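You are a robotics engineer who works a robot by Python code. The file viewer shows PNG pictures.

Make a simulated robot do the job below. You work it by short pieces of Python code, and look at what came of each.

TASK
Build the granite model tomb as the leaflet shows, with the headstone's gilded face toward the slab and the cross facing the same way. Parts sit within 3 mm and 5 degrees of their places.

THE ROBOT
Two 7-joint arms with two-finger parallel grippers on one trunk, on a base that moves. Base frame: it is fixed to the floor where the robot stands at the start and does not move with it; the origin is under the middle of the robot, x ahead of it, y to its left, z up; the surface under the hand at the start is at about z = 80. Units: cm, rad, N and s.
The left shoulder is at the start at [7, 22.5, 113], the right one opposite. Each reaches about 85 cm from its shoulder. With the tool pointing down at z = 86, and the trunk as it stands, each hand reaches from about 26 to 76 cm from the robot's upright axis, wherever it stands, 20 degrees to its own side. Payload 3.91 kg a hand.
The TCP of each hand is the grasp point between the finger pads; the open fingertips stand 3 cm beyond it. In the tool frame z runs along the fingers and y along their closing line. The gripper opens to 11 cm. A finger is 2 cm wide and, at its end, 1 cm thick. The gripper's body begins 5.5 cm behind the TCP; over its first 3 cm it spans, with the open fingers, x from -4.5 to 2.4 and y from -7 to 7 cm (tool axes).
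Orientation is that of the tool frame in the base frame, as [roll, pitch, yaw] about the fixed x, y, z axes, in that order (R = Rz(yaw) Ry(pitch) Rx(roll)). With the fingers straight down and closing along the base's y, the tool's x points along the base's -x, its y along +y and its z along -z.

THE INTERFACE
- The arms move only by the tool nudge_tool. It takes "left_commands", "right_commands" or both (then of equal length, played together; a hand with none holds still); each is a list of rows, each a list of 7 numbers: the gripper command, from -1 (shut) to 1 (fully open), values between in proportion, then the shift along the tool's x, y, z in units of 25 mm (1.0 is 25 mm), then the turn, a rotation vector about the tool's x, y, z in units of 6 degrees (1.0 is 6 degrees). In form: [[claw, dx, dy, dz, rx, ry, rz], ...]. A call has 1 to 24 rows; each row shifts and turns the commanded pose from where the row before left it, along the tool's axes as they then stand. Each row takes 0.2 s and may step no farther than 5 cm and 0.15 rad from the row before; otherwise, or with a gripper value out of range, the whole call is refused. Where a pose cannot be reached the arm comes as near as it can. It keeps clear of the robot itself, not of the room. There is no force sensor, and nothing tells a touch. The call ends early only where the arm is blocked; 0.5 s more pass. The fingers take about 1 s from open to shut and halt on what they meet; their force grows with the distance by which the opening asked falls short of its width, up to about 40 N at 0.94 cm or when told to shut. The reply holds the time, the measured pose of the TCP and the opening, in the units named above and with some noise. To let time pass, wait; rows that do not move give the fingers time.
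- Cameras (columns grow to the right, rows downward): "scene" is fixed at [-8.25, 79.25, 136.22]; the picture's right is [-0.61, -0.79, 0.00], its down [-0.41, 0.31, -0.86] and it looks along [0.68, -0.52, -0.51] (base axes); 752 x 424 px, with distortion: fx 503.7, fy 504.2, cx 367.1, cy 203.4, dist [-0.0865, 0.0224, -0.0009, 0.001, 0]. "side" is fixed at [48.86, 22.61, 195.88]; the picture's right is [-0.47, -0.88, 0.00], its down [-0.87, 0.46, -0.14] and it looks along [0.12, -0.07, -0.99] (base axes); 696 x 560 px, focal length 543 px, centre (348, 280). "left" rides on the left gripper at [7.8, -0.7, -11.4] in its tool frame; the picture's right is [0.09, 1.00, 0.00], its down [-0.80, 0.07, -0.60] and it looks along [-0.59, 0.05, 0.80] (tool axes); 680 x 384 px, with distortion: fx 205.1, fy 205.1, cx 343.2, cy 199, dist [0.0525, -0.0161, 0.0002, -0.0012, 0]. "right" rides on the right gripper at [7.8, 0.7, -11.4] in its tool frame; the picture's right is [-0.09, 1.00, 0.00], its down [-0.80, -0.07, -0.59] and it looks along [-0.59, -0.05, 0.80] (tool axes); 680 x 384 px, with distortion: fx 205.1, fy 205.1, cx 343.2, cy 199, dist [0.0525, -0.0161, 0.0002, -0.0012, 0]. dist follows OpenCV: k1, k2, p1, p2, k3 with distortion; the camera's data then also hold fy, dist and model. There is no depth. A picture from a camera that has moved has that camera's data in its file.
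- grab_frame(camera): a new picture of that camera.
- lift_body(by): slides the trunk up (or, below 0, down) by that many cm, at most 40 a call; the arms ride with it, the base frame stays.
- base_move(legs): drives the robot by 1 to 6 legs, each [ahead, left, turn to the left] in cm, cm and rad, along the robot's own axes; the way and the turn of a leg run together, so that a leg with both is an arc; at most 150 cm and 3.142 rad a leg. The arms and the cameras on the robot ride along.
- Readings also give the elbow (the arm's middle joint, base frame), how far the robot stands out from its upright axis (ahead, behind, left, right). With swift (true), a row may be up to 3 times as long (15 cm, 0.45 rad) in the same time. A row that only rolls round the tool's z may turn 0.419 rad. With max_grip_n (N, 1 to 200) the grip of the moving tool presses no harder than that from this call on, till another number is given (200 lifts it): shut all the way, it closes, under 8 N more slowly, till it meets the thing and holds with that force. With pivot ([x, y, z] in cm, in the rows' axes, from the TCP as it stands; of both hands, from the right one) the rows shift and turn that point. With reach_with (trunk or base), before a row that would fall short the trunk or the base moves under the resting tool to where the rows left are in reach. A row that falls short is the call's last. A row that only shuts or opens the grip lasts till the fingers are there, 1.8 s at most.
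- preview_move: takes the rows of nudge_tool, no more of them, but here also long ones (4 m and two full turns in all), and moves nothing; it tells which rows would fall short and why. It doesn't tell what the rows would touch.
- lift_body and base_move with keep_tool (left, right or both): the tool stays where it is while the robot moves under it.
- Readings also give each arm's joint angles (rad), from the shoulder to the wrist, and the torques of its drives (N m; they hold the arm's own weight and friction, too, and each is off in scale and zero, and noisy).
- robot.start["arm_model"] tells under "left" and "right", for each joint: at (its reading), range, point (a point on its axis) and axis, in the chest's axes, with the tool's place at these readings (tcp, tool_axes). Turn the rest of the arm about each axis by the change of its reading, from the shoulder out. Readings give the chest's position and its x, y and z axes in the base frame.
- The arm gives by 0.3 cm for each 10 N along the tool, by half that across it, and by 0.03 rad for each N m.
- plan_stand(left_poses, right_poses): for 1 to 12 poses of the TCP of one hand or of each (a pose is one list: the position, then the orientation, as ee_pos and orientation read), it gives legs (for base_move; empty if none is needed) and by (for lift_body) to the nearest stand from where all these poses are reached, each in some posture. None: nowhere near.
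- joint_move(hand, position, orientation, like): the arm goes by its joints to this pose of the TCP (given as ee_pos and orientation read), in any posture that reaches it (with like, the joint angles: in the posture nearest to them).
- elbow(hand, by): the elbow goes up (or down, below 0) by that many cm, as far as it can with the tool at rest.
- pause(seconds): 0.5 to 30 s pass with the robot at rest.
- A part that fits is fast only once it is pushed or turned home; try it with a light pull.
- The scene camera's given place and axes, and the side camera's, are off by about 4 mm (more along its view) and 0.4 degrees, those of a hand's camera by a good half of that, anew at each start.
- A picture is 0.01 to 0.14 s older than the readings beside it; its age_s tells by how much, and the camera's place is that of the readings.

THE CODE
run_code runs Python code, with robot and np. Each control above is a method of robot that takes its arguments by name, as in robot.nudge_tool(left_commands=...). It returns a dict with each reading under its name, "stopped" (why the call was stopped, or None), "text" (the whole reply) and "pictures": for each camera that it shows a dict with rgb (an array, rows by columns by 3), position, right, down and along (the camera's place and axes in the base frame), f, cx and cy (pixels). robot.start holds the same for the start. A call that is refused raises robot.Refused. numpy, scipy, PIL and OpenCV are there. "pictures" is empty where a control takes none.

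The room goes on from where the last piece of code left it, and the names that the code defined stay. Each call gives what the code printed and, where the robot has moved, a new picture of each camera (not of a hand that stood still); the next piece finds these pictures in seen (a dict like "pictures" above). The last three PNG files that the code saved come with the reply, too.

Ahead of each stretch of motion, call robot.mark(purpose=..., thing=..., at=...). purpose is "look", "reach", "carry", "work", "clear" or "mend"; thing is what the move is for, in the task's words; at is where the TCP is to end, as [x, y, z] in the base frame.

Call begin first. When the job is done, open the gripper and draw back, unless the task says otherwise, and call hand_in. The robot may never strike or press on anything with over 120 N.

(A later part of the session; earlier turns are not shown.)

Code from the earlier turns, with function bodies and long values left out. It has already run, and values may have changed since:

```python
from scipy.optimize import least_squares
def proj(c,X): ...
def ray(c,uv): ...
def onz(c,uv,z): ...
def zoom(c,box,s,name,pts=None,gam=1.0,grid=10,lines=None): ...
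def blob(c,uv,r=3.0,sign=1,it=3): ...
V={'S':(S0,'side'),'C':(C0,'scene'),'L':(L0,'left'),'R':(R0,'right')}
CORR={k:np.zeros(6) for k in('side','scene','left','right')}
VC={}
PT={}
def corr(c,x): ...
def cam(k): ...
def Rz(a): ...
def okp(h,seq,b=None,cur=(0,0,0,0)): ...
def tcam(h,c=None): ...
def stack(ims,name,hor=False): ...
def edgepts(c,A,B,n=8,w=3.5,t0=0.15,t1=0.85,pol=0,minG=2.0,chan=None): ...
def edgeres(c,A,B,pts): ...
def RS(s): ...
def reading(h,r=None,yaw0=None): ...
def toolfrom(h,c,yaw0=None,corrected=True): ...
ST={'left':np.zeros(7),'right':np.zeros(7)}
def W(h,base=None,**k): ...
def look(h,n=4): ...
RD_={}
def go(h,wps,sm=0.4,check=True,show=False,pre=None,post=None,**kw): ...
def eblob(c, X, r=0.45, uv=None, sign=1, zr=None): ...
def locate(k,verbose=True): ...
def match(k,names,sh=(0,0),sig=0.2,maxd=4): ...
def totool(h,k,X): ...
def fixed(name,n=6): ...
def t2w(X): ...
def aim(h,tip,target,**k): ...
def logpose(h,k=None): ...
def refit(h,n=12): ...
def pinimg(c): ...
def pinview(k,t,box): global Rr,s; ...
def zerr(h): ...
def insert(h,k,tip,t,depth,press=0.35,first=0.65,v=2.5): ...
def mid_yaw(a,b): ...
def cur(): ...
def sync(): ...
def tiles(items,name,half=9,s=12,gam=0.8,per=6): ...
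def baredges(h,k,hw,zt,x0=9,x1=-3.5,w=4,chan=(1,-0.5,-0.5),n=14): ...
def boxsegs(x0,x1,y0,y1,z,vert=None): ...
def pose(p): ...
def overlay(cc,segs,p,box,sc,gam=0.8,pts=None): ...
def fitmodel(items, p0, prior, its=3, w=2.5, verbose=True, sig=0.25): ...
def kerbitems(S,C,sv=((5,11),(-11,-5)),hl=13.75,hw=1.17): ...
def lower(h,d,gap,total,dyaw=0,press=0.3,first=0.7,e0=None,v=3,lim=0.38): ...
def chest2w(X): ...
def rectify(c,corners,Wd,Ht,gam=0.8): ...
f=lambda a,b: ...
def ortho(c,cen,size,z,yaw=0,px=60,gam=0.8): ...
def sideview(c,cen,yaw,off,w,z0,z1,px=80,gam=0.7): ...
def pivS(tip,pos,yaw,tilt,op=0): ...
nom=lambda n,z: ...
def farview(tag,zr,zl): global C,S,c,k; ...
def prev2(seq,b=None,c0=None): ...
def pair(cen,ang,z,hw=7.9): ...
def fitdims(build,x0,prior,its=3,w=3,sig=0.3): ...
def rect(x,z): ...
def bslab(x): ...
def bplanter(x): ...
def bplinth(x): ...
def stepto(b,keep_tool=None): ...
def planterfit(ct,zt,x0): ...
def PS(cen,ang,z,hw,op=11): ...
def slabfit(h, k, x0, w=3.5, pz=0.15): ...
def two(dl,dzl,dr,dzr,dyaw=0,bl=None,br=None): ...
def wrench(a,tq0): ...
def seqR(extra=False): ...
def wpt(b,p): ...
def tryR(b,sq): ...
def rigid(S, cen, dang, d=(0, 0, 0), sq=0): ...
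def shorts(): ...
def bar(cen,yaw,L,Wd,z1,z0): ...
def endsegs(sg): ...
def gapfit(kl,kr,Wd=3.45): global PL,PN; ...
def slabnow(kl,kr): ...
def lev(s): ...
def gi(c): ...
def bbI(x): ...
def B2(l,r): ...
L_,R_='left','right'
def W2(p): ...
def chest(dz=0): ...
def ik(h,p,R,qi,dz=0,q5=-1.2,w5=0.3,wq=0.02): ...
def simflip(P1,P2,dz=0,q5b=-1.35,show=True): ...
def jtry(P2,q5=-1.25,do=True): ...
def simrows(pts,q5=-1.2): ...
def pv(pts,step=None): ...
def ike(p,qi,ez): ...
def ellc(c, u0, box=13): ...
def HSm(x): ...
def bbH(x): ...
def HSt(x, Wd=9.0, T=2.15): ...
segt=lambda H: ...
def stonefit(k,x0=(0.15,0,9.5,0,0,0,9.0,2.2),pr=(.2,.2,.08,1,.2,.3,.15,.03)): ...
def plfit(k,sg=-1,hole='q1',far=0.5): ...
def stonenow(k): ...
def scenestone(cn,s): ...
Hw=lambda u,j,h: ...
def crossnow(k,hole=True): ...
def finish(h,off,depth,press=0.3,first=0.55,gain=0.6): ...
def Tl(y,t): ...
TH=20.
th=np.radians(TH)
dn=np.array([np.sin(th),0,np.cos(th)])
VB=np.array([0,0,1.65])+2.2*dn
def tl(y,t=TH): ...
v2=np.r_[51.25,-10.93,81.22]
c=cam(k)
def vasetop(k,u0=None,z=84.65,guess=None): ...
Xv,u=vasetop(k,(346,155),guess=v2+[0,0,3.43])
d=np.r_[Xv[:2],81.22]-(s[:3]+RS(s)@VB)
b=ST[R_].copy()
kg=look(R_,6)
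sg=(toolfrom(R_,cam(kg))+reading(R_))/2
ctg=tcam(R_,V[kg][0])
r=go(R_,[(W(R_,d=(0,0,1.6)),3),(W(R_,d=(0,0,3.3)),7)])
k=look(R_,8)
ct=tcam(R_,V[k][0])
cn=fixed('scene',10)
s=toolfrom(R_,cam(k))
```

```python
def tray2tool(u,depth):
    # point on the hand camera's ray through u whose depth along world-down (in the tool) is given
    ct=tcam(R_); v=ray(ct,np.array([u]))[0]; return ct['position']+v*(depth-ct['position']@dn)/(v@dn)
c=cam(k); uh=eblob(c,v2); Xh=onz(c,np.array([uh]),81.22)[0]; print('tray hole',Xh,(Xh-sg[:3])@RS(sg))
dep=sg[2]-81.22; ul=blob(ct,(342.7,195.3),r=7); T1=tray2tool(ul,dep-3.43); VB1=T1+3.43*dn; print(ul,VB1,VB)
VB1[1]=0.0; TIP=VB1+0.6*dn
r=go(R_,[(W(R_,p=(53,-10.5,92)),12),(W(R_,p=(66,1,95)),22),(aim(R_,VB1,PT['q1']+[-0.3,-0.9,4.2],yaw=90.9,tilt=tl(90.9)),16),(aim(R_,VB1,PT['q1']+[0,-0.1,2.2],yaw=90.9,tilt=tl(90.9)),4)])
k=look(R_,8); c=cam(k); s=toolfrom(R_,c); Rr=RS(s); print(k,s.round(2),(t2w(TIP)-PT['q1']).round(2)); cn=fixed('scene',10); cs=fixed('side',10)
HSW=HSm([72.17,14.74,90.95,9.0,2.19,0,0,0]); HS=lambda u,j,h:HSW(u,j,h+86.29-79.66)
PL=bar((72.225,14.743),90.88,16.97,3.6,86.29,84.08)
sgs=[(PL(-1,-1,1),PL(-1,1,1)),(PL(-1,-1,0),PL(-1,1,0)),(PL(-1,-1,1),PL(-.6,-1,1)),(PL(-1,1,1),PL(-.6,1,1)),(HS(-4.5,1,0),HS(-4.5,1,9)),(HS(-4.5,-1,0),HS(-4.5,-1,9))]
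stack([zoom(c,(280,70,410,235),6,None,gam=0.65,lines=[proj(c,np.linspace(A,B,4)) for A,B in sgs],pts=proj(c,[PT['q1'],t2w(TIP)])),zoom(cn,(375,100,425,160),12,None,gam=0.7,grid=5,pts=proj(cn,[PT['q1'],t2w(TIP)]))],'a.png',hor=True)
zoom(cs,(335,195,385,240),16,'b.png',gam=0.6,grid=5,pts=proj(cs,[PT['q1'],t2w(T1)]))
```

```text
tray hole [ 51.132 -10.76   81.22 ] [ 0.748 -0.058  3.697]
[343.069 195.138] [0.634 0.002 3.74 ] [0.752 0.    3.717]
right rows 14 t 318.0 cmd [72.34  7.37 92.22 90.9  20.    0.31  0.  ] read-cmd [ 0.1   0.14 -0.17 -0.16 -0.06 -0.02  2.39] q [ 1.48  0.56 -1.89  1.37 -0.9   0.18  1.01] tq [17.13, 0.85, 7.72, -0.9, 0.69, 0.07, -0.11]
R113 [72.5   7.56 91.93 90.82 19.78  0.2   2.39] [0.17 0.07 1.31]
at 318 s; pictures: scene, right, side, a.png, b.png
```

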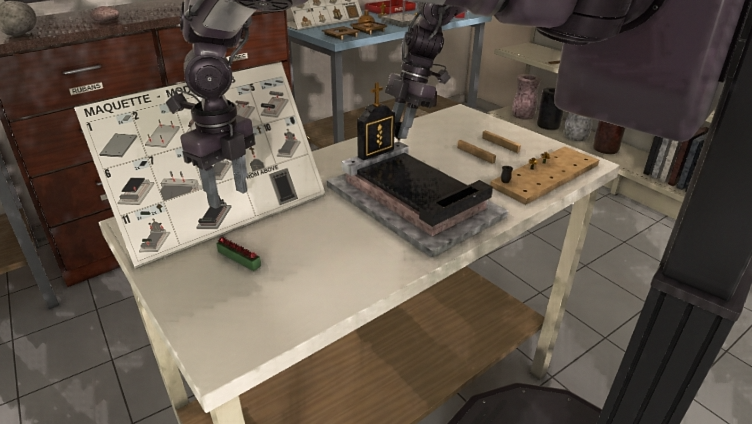

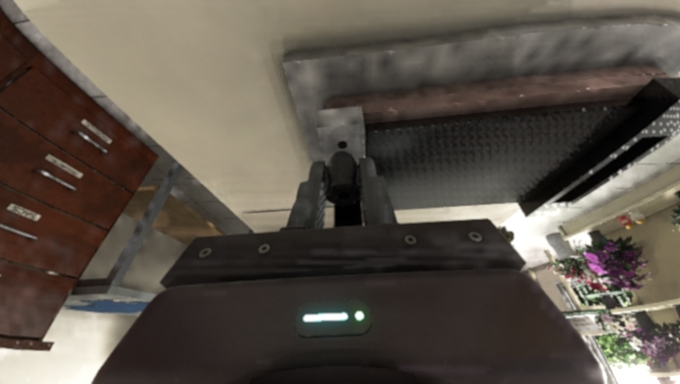

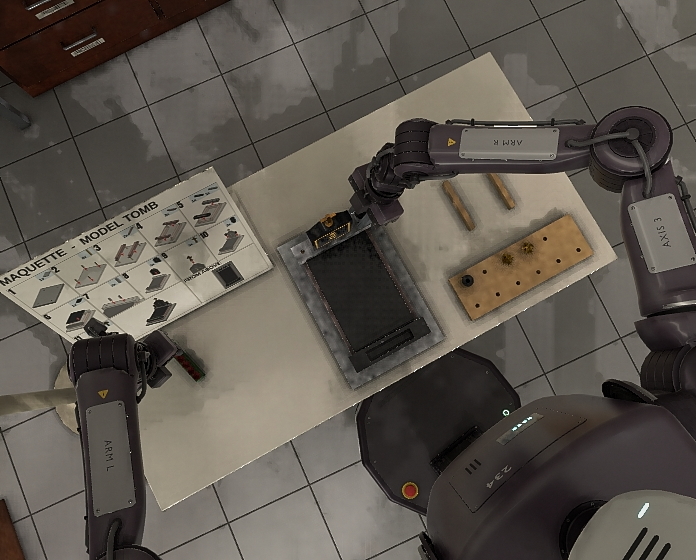

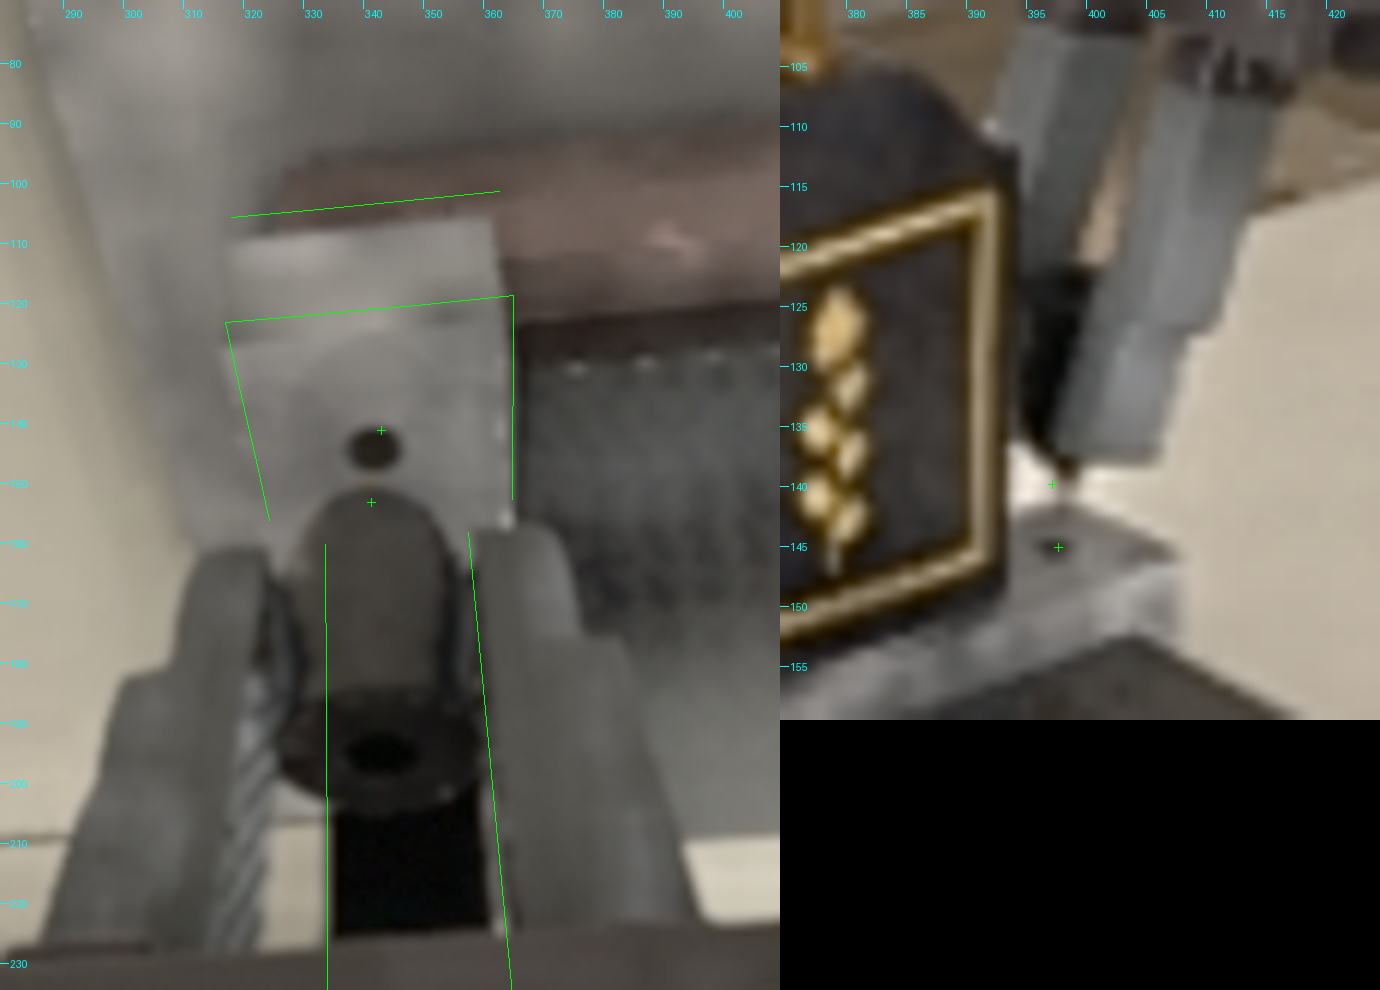

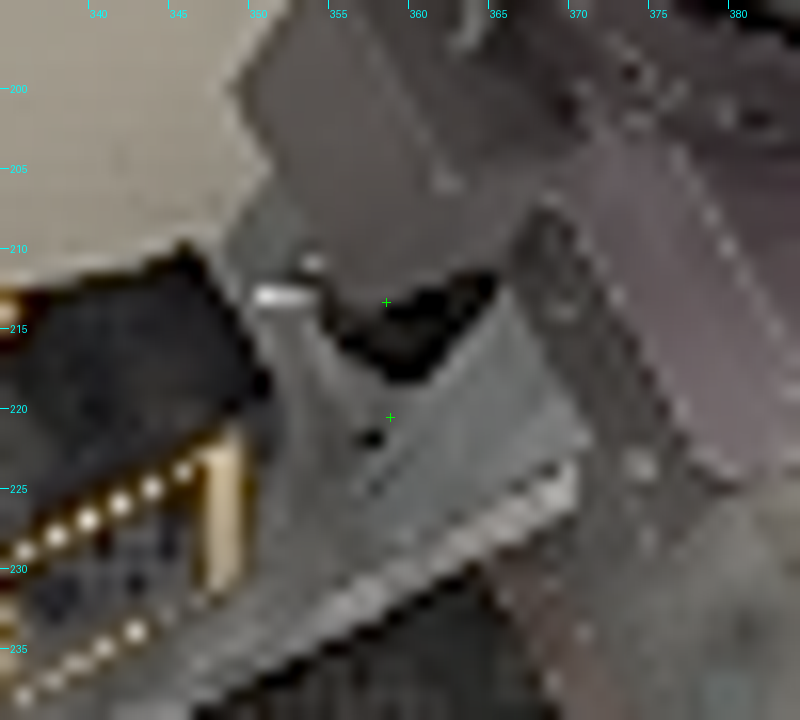

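```python
def jointfit(k,hole,uh,sc=None,extra=None):
    c0,t=V[k]; CNo=np.array([-0.25,0.0])
    def f(x):
        c=corr(c0,CORR[t]+x); s=toolfrom(t,c); X=s[:3]+RS(s)@TIP
        r=[(proj(c,hole)[0]-uh)/0.25,x/np.array([.003]*3+[.16]*3),[(s[2]-RD_[k][2])/0.12]]
        if sc is not None: r.append((proj(cn,X)[0]+CNo-sc[0])/sc[1])
        return np.concatenate(r)
    r=least_squares(f,np.zeros(6),x_scale=[.001]*3+[.1]*3); VC[k]=r.x; s=toolfrom(t,cam(k)); off=s[:3]+RS(s)@TIP-hole; print(k,'off',off.round(2),'res',r.fun.round(1)); return off
c=cam(k); uh=eblob(c,PT['q1'],uv=(341.7,144.4)); print(uh)
jointfit(k,PT['q1'],uh)
off=jointfit(k,PT['q1'],uh,((398.5,139.4),(0.3,0.6)))
zoom(cn,(390,130,408,150),45,'a.png',gam=1.0,grid=2)
```

```text
[341.864 144.545]
R113 off [ 0.05 -0.24  1.28] res [ 0.1 -0.3  0.5  0.2  0.   0.6 -1.1 -1.5 -1.2]
R113 off [ 0.05 -0.28  1.32] res [ 0.  -0.3  0.5  0.2  0.   0.6 -1.  -1.9 -0.9 -0.3  0.4]
at 318 s; pictures: a.png
```

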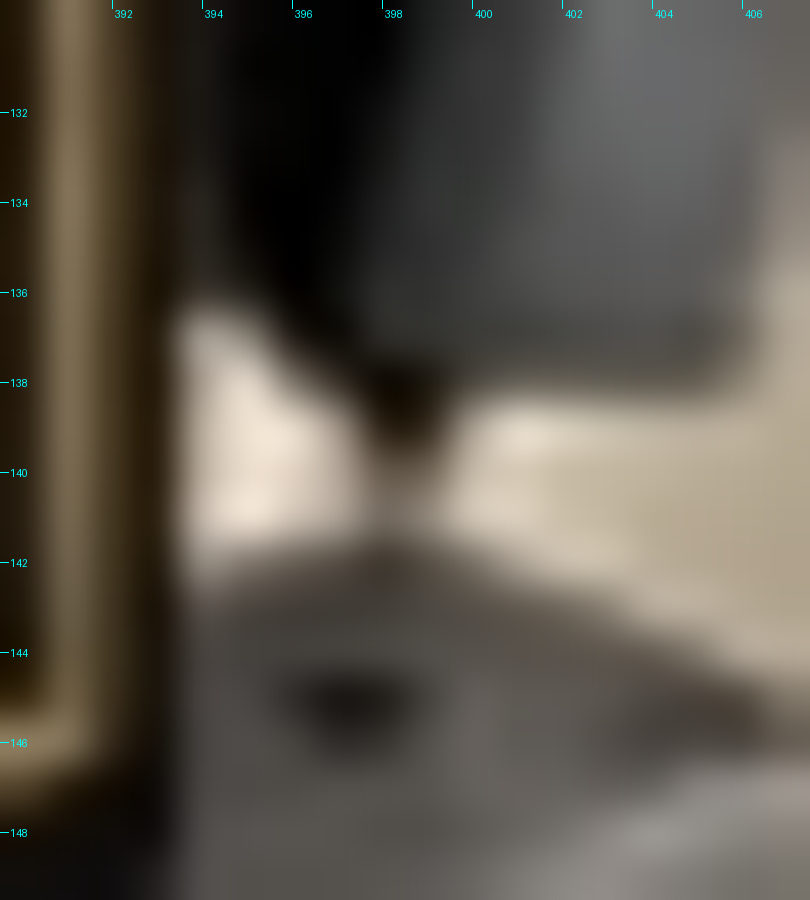

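```python
b=ST[R_].copy()
r=go(R_,[(W(R_,b,d=(-0.04,0.24,-0.5)),2),(W(R_,b,d=(-0.04,0.24,-1.0)),2)],sm=0.2)
kp=k; k=look(R_,8); cn=fixed('scene',12); c=cam(k)
def endfit(k,sg,x0=None,dims=(0,0,0)):
    # camera place from the plinth's end face
    c0,t=V[k]
    def bb(x):
        c=corr(c0,CORR[t]+x); B_=bar((72.225,14.743),90.88,16.97,3.6,86.29,84.08); kk=dict(n=8,minG=1.5)
        return [(c,B_(sg,-1,0),B_(sg,1,0),kk),(c,B_(sg,-1,1),B_(sg,1,1),kk),(c,B_(sg,1,0),B_(sg,1,1),dict(n=4)),(c,B_(sg,1,1),B_(sg*.7,1,1),dict(n=6))]
    return bb
def endpix(k,sg=-1):
    c=cam(k); B_=bar((72.225,14.743),90.88,16.97,3.6,86.29,84.08); out=[]
    for A,B in((B_(sg,-1,0),B_(sg,1,0)),(B_(sg,1,0),B_(sg,1,1)),(B_(sg,1,1),B_(sg*.7,1,1))):
        e=edgepts(c,A,B,n=10,w=5,minG=2); out.append(np.median(edgeres(c,A,B,e)) if e else np.nan)
    return np.round(out,2)
s=toolfrom(R_,c); Rr=RS(s); print(endpix(kp),endpix(k),(t2w(TIP)-PT['q1']).round(2))
stack([zoom(c,(305,95,380,175),10,None,gam=0.65,grid=5,pts=proj(c,[PT['q1'],t2w(TIP)])),zoom(cn,(390,130,408,150),40,None,gam=1.0,grid=2)],'a.png',hor=True)
```

```text
right rows 4 t 319.1 cmd [72.3   7.61 91.22 90.9  20.    0.31  0.  ] read-cmd [-0.02  0.04 -0.19 -0.16 -0.06 -0.02  2.39] q [ 1.46  0.55 -1.89  1.36 -0.89  0.17  1.01] tq [16.71, 0.6, 7.42, -0.87, 0.66, 0.0, -0.06]
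[-0.11 -0.26 -1.34] [ 3.68  0.45 -1.82] [-0.07  0.19  0.39]
at 319 s; pictures: scene, right, side, a.png
```

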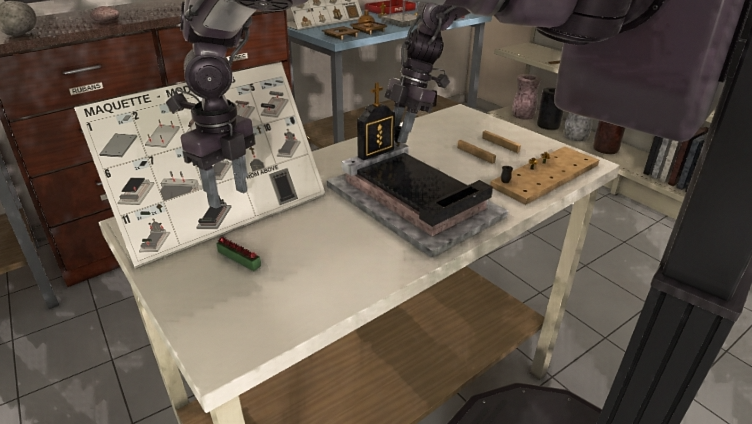

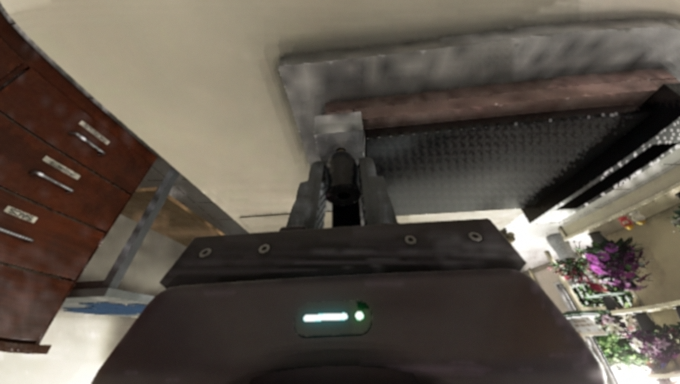

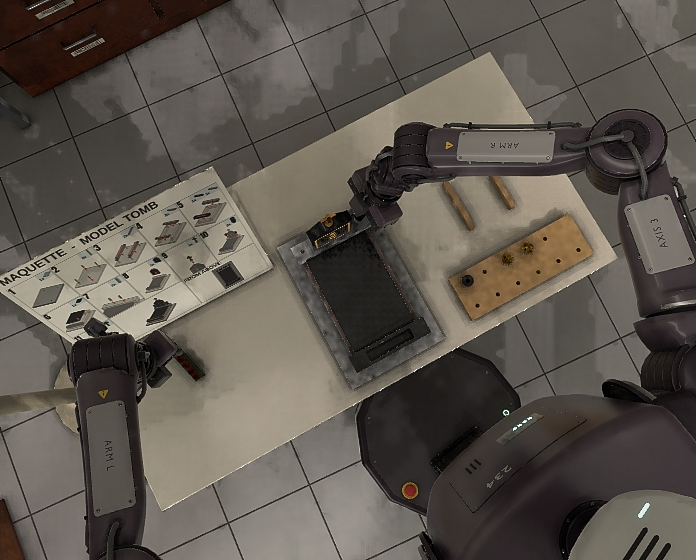

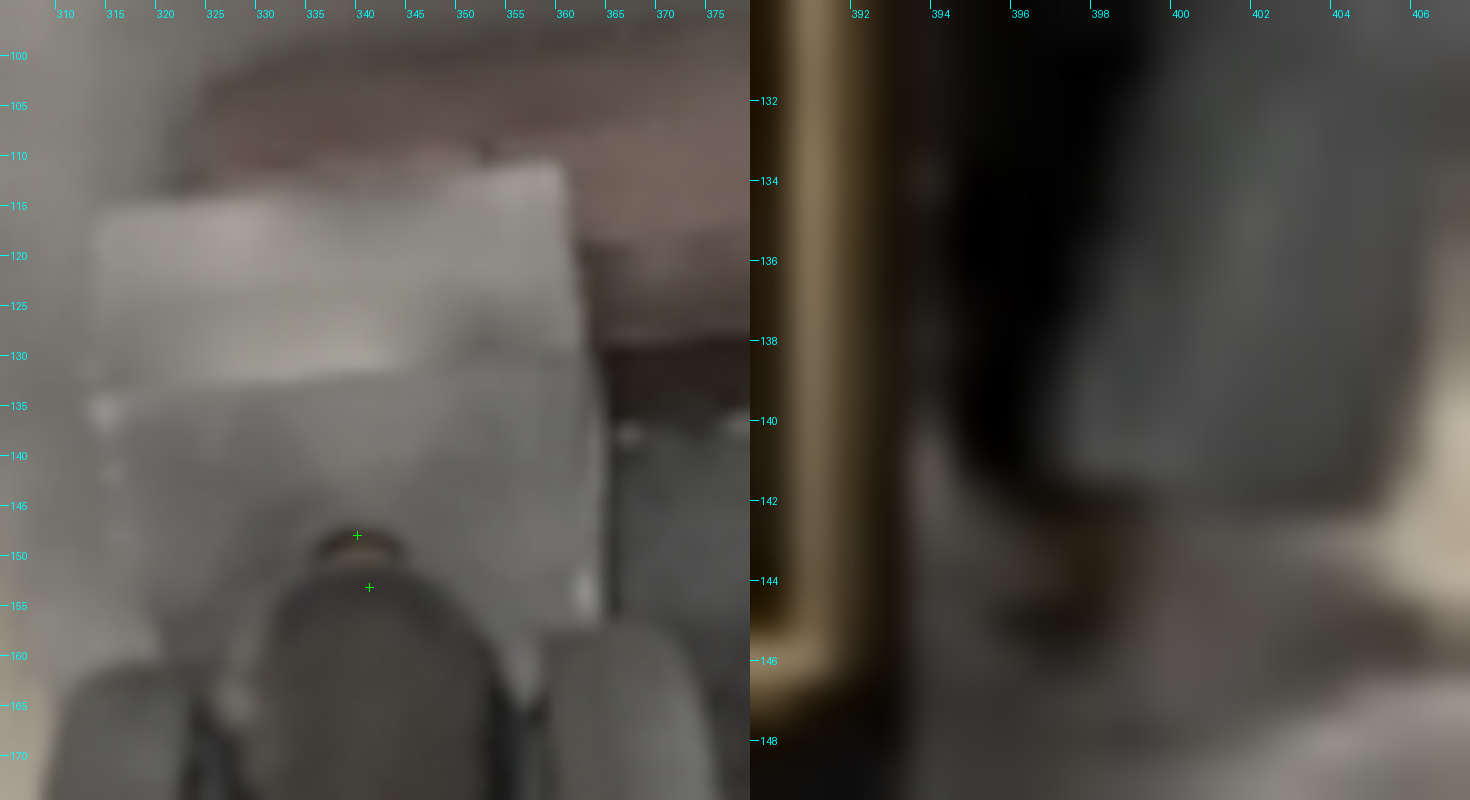

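```python
off=jointfit(k,PT['q1'],np.array([340.3,151.2]),((398.1,143.8),(0.3,0.7)))
ok=finish(R_,off,0.6,press=0.25,first=0.45,gain=0.8); print(ok)
k=look(R_,8); cn=fixed('scene',12); c=cam(k); s=toolfrom(R_,c); Rr=RS(s); print(endpix(k),(t2w(TIP)-PT['q1']).round(2),reading(R_))
stack([zoom(c,(305,105,380,215),7,None,gam=0.65,grid=5),zoom(cn,(385,120,415,152),24,None,gam=0.8,grid=2)],'a.png',hor=True)
```

```text
R114 off [-0.09 -0.08  0.34] res [-0.  -0.2  0.4 -0.   0.  -0.  -1.1 -1.2 -0.6 -0.2  0.1]
right rows 5 t 320.4 cmd [72.37  7.68 90.44 90.9  20.    0.31  0.  ] read-cmd [-0.05  0.15 -0.22 -0.22 -0.23 -0.06  2.39] q [ 1.45  0.53 -1.9   1.33 -0.88  0.17  1.  ] tq [16.95, 0.83, 7.75, -0.96, 0.83, -0.14, 0.01]
entry [ 0.03  0.11 -0.11]
right rows 2 t 321.1 cmd [72.37  7.68 90.04 90.9  20.    0.31  0.  ] read-cmd [-0.    0.23 -0.16 -0.15 -0.12  0.03  2.39] q [ 1.44  0.53 -1.9   1.33 -0.87  0.17  0.99] tq [14.96, 0.45, 6.5, -2.05, 0.45, -0.24, -0.11]
end [0.08 0.13 0.05]
True
[3.05 2.21 0.08] [ 0.16  0.33 -0.73] [72.37   7.91  89.88  90.749 19.879  0.348  2.39 ]
at 321 s; pictures: scene, right, side, a.png
```

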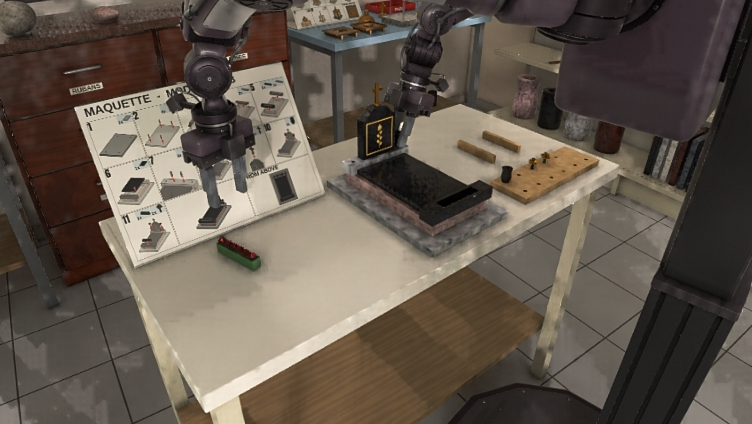

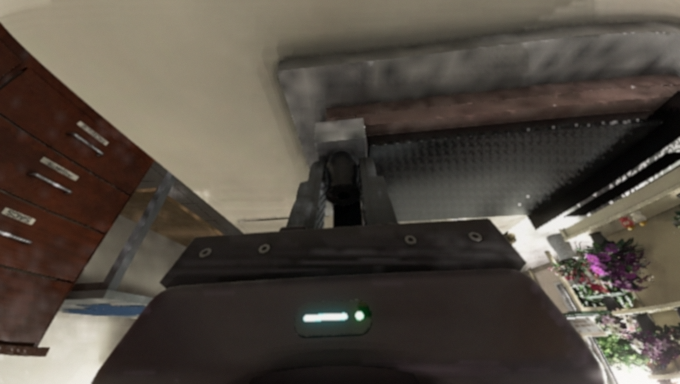

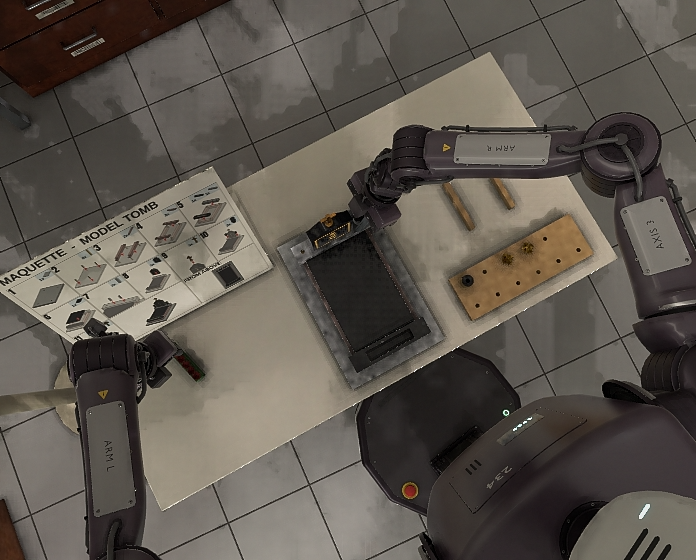

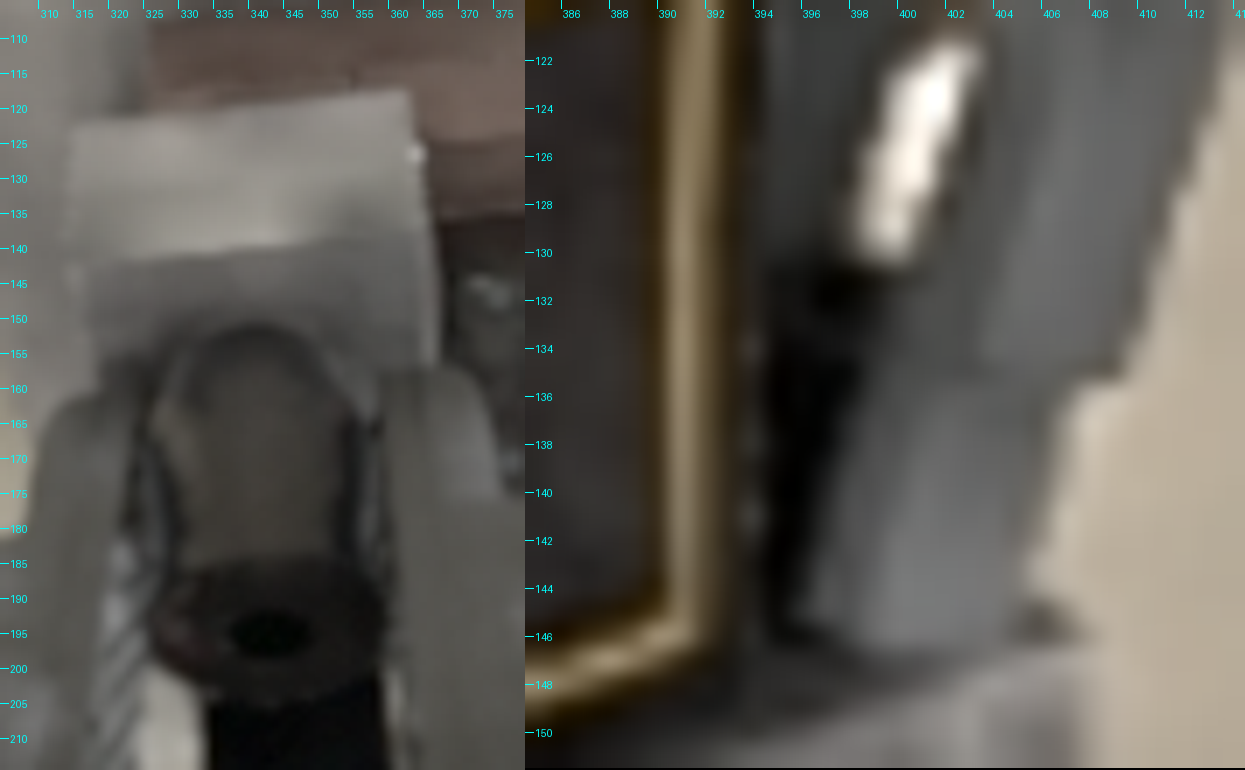

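```python
robot.mark(purpose='clear',thing='vase',at=[72.37,6,94.6])
zt=RS(ST[R_])[:,2]
r=go(R_,[(W(R_,d=-zt*4.9,op=4.3),7)],pre=4.0)
k=look(R_,8); kV1=k; c=cam(k); cn=fixed('scene',10)
stack([zoom(c,(305,95,380,190),8,None,gam=0.6,pts=proj(c,[PT['q1'],nom('q1',89.72)])),zoom(cn,(385,120,415,152),24,None,gam=0.7,grid=2,pts=proj(cn,[PT['q1'],nom('q1',89.72)]))],'a.png',hor=True)
robot.mark(purpose='reach',thing='vase',at=[51.7,-5.85,85])
v1=np.r_[51.1,-5.88,81.22]
r=go(R_,[(W(R_,p=(68.5,0.5,96),yaw=104,tilt=tl(104),op=4.5),16),(W(R_,p=(60,-3.5,95),yaw=140,tilt=tl(140),op=4.5),20),(aim(R_,VB,v1+[0.3,0,6.3],op=4.5,tilt=tl(180),yaw=180),18),(aim(R_,VB,v1+[0,0,4.1],op=4.5,tilt=tl(180),yaw=180),6)])
k=look(R_,6); c=cam(k); print(k,toolfrom(R_,c).round(2),cur())
zoom(c,(290,100,400,200),8,'b.png',gam=0.65,pts=proj(c,[v1,v1+[0,0,3.43],PT['th1'],PT['th2']]))
```

```text
right rows 7 t 323.9 cmd [72.4   6.   94.64 90.9  20.    0.31  4.3 ] read-cmd [-0.09  0.14 -0.24 -0.13 -0.18  0.15  0.01] q [ 1.52  0.61 -1.86  1.43 -0.96  0.19  1.01] tq [16.11, -0.06, 7.96, -0.94, 0.6, -0.03, 0.01]
right rows 17 t 327.5 cmd [ 51.66  -5.88  89.07 180.     0.    20.     4.5 ] read-cmd [ 0.1   0.07 -0.32 -0.05 -0.01 -0.    0.02] q [ 1.57  0.78 -2.17  1.89 -1.11  0.15 -0.34] tq [12.12, 1.09, 5.92, 0.45, -0.13, 0.11, -0.01]
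R117 [ 51.88  -5.89  88.66 180.07  -0.01  19.89   4.52] (np.float64(15.935877779115026), np.float64(8.421679615013547), np.float64(9.834391960742229), np.float64(17.819999999999993))
at 328 s; pictures: scene, right, side, a.png, b.png
```

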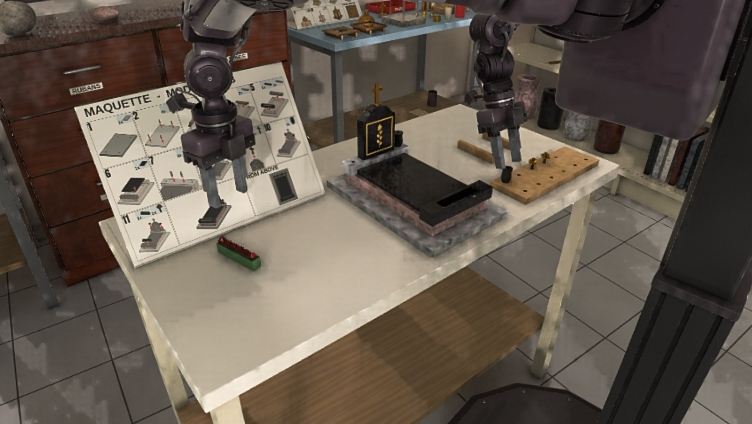

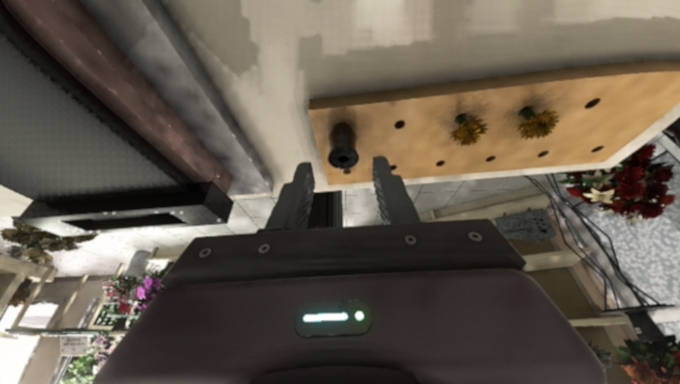

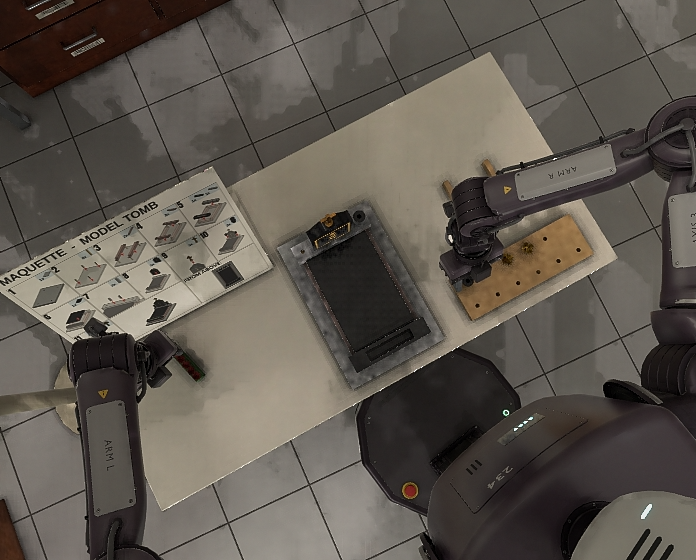

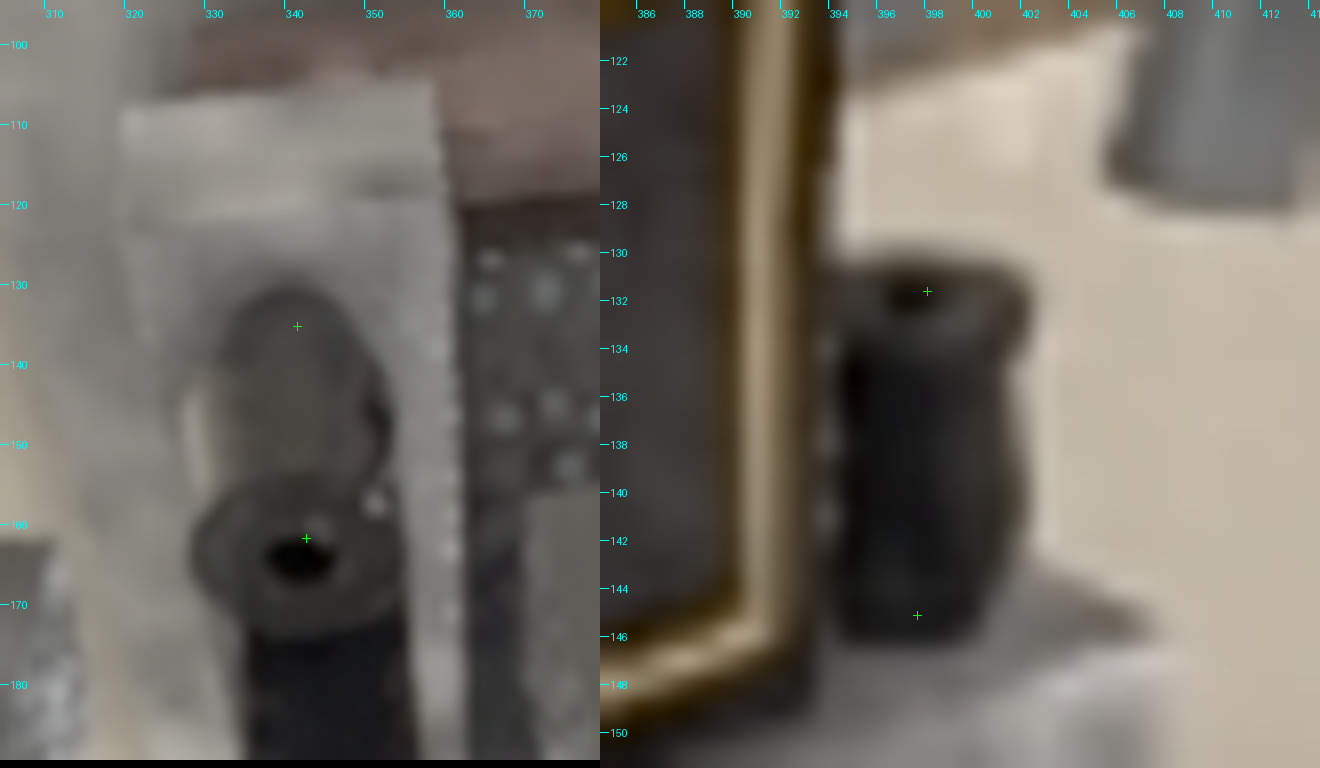

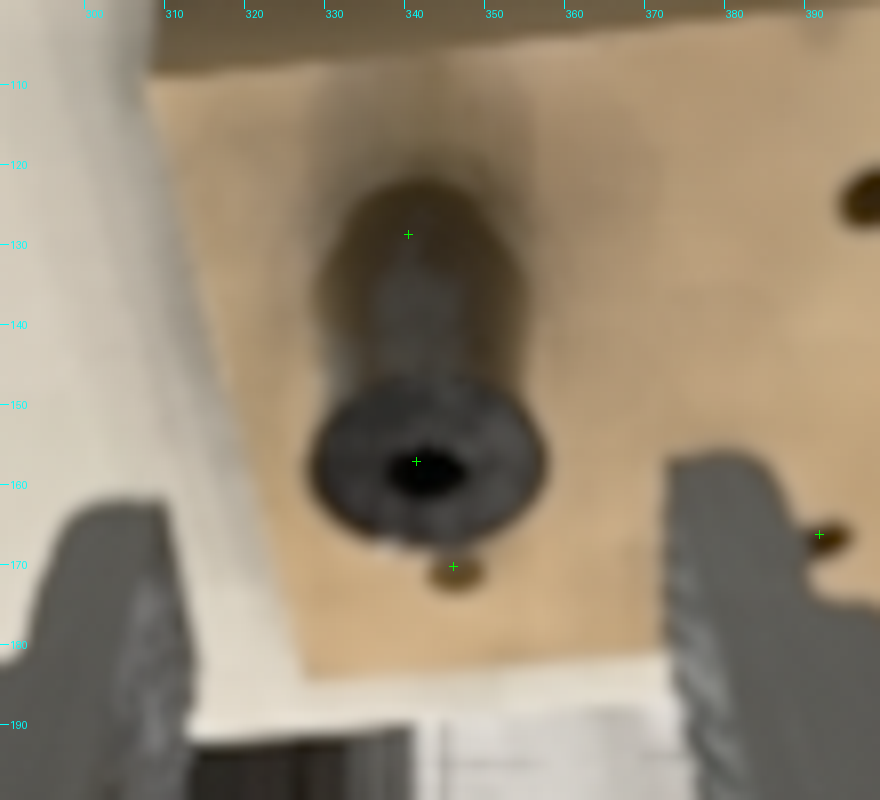

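```python
match(k,['th3','th4']); locate(k)
Xv,u=vasetop(k,(342.8,158.5),guess=v1+[0,0,3.43]); s=toolfrom(R_,cam(k))
d=np.r_[Xv[:2],81.22]-(s[:3]+RS(s)@VB); print(Xv,d); b=ST[R_].copy(); d[:2]*=0.7
r=go(R_,[(W(R_,b,d=d*[1,1,0.4],op=4.2),4),(W(R_,b,d=d,op=3.6),4)])
k=look(R_,6); ct=tcam(R_,V[k][0]); match(k,['th3','th4']); locate(k); s=toolfrom(R_,cam(k)); 
ul=blob(ct,proj(ct,VB-3.43*dn)[0],r=8); T1=tray2tool(ul,s[2]-81.22-3.43); e=T1+3.43*dn-VB; print(ul,e)
zoom(ct,(300,120,385,220),9,'a.png',gam=0.65,pts=proj(ct,[VB,VB-3.43*dn]))
assert abs(e[1])<0.35 and abs(e[0])<0.5
ew=RS(s)@[0,e[1],0]*0.65
r=go(R_,[(W(R_,d=(ew[0],ew[1],0),op=3.0),2)],sm=0.2,post=0); print(r['right_opening'])
kg=look(R_,6); match(kg,['th3','th4']); locate(kg); sg=toolfrom(R_,cam(kg)); print(kg,sg.round(2),reading(R_)); ctg=tcam(R_,V[kg][0])
assert 1.8<r['right_opening']<2.7
robot.mark(purpose='carry',thing='vase',at=[72.12,21.9,90])
r=go(R_,[(W(R_,d=(0,0,1.6)),3),(W(R_,d=(0.3,0.3,4.0)),8),(W(R_,d=(2.5,2.5,9.5),yaw=195,tilt=tl(195)),14)])
k=look(R_,8); ct=tcam(R_,V[k][0]); print(k,r['right_opening'])
stack([zoom(c_,(315,135,370,215),10,None,gam=0.6,grid=5,pts=proj(ct,[VB,VB+0.6*dn,VB-3.43*dn])) for c_ in(ctg,ct)],'b.png',hor=True)
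```

```text
R117 corr [ 0.02  0.   -0.01] [-0.01 -0.1  -0.03] res {'th3': (-0.0, -0.0), 'th4': (0.0, -0.0)} 
  tool [ 51.96  -5.89  88.59 180.08  -0.01  19.87   4.52]
[51.072 -5.949 84.65 ] [-0.33  -0.058 -3.619]
right rows 7 t 329.3 cmd [ 51.43  -5.92  85.45 180.     0.    20.     3.6 ] read-cmd [ 0.07  0.02 -0.28  0.15  0.09 -0.06  0.  ] q [ 1.49  0.73 -2.21  1.81 -1.03  0.12 -0.37] tq [12.6, 0.73, 5.64, 0.6, -0.31, 0.21, -0.02]
R118 corr [ 0.03  0.02 -0.01] [-0.02 -0.16 -0.09] res {'th3': (-0.1, -0.1), 'th4': (0.1, 0.0)} 
  tool [ 51.63  -5.86  85.02 180.28   0.27  19.87   3.6 ]
[344.066 193.76 ] [-0.038  0.078  0.064]
right rows 3 t 330.7 cmd [ 51.43  -5.97  85.45 180.     0.    20.     0.  ] read-cmd [ 0.05  0.14 -0.23 -0.09 -0.11  0.05  2.38] q [ 1.5   0.73 -2.21  1.81 -1.03  0.12 -0.37] tq [12.24, 0.47, 5.15, -0.23, -0.28, -0.05, -0.04]
2.38
R119 corr [ 0.03 -0.01 -0.02] [-0.07 -0.19  0.02] res {'th3': (-0.0, 0.0), 'th4': (0.0, -0.0)} 
  tool [ 51.72  -5.94  85.08 180.12  -0.17  19.91   2.38]
R119 [ 51.72  -5.94  85.08 180.12  -0.17  19.91   2.38] [ 51.48   -5.83   85.22  179.912  -0.112  20.054   2.38 ]
right rows 9 t 333.0 cmd [ 53.93  -3.47  94.95 195.    -5.18  19.32   0.  ] read-cmd [ 0.05  0.04 -0.26 -0.08 -0.39 -0.05  2.38] q [ 1.74  0.65 -2.15  1.9  -1.24  0.29 -0.48] tq [12.69, -0.45, 6.45, -1.44, -0.19, 0.1, -0.01]
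R120 2.38
at 333 s; pictures: scene, right, side, a.png, b.png
```

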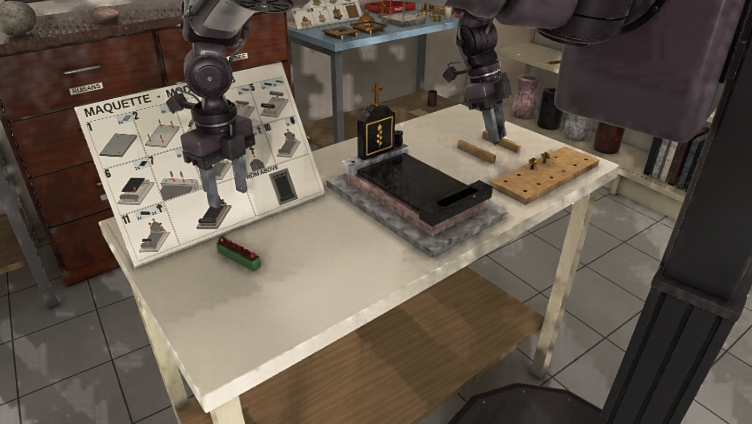

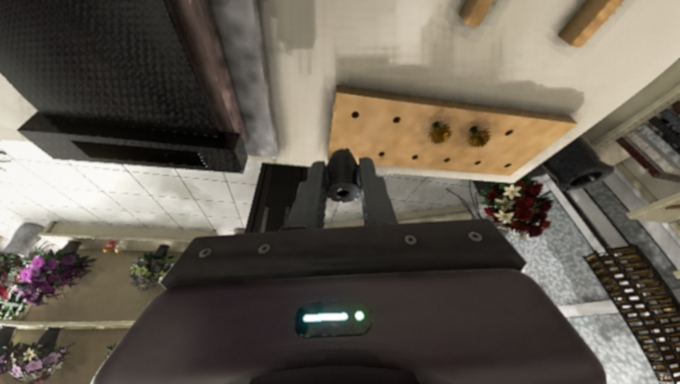

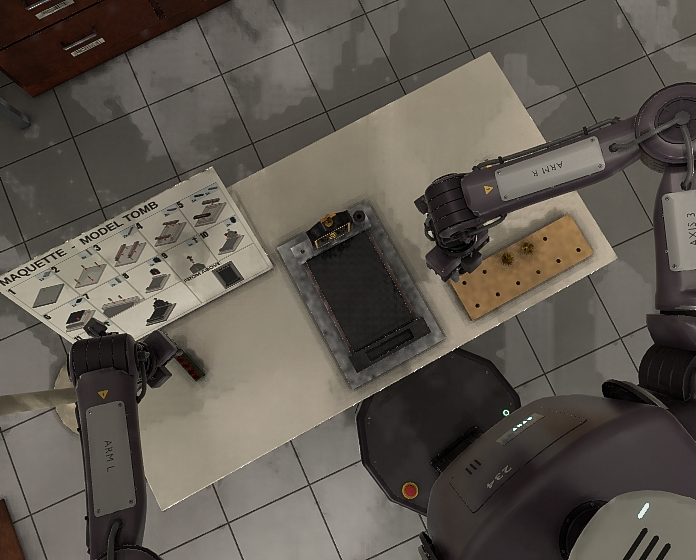

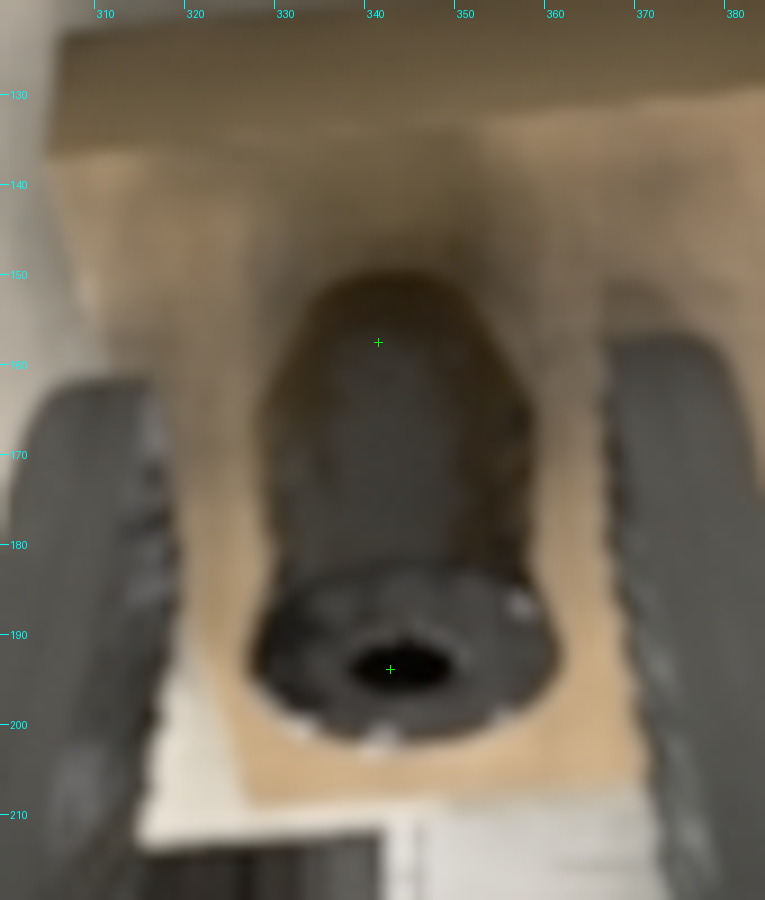

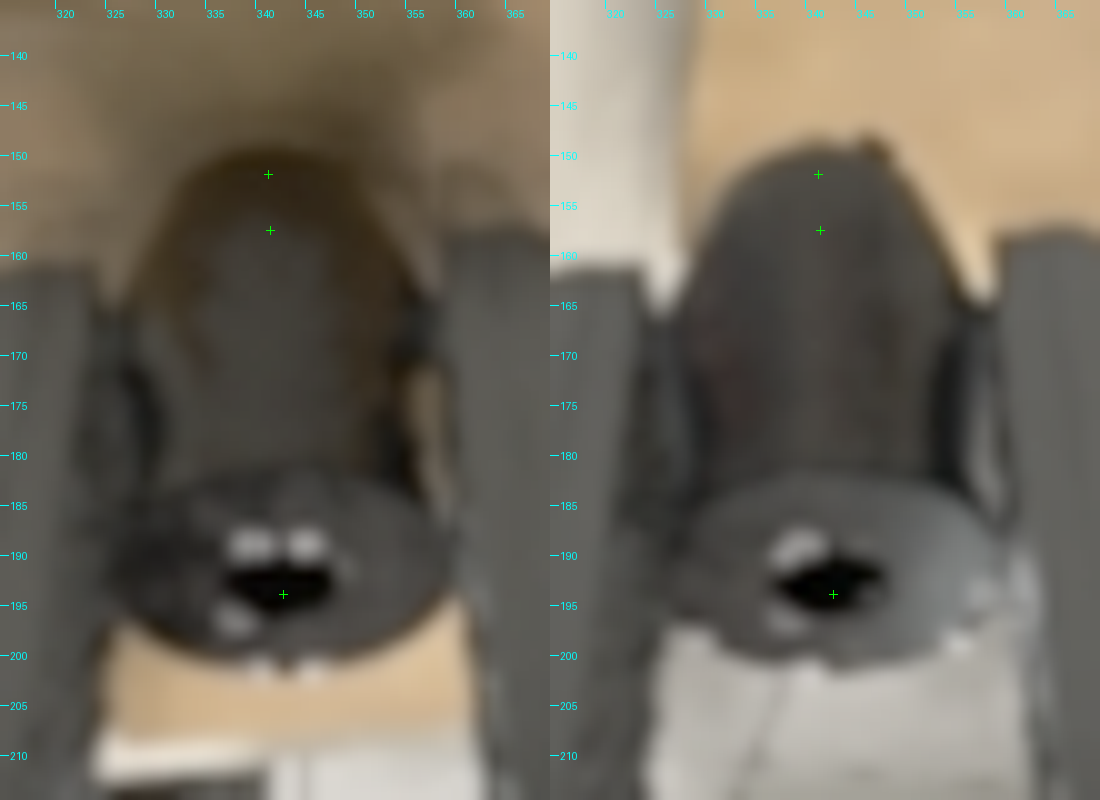

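```python
ul=np.array([342.4,192.8]); T1=tray2tool(ul,85.13-81.22-3.43); VB1=T1+3.43*dn; VB1[1]=0; TIP=VB1+0.6*dn; print(VB1)
sync(); c0=cur(); T_=20
SQ4={'v':[((57,14,95),Tl(235,T_)),((62,22.5,95),Tl(268,T_)),((71,23,94.5),Tl(271,T_)),((72.1,22,92),Tl(271,T_)),((72.1,22,89.8),Tl(271,T_)),((72.1,23.7,94.7),Tl(271,T_)),((62,24,96),Tl(268,T_)),((56,5,95),Tl(250,T_)),((51.3,-15.5,90),Tl(240,T_)),((51.3,-15.5,85),Tl(240,T_)),((51.3,-15.5,92),Tl(240,T_)),((61,23,98),Tl(268,T_)),((72.1,23,98),Tl(271,T_)),((72.1,22,93),Tl(271,T_)),((72.1,23.7,98),Tl(271,T_))],
'f':[((57,14,95),Tl(235,T_)),((52,-21,90),Tl(180,T_)),((52,-21,85),Tl(180,T_)),((52,-21,90),Tl(180,T_)),((72.3,7,98),Tl(90,T_)),((72.3,7.7,93),Tl(90,T_))]}
SQL=[((63.8,53.7,90),-163),((63.8,53.7,84),-163),((63.8,53.7,92),-163),((47,18,95),-90),((47,14.5,93),-89.2),((47,14.5,89),-89.2),((47,14.5,96),-89.2),((47,40,98),-89.2)]
for b in [(16.5,12,16),(16.5,12,19),(16.5,14,16),(16.5,14,19),(16.5,16,15),(16.5,10,22),(16.5,12,22)]:
    b=(*b,c0[3]); park=(wpt(b,(45,-35,98)),Tl(b[2]+180,T_))
    print(np.round(b,1),[(n,okp(R_,sq,b,c0)[1][:100]) for n,sq in SQ4.items()],prev2([(e,park) for e in SQL],b,c0)[:120])
```

```text
[0.724 0.    3.897]
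[16.5 12.  16.  17.6] [('v', "right hand would fall short: row 4, 5, 6, 15 (row 4: the arm would meet the robot's body; short by 1"), ('f', 'every row is in reach')] every row is in reach
[16.5 12.  19.  17.6] [('v', 'every row is in reach'), ('f', 'every row is in reach')] every row is in reach
[16.5 14.  16.  17.6] [('v', 'every row is in reach'), ('f', 'every row is in reach')] every row is in reach
[16.5 14.  19.  17.6] [('v', 'every row is in reach'), ('f', 'every row is in reach')] every row is in reach
[16.5 16.  15.  17.6] [('v', 'every row is in reach'), ('f', 'every row is in reach')] every row is in reach
[16.5 10.  22.  17.6] [('v', 'every row is in reach'), ('f', 'every row is in reach')] every row is in reach
[16.5 12.  22.  17.6] [('v', 'every row is in reach'), ('f', 'every row is in reach')] every row is in reach
at 333 s; pictures: scene, side
```

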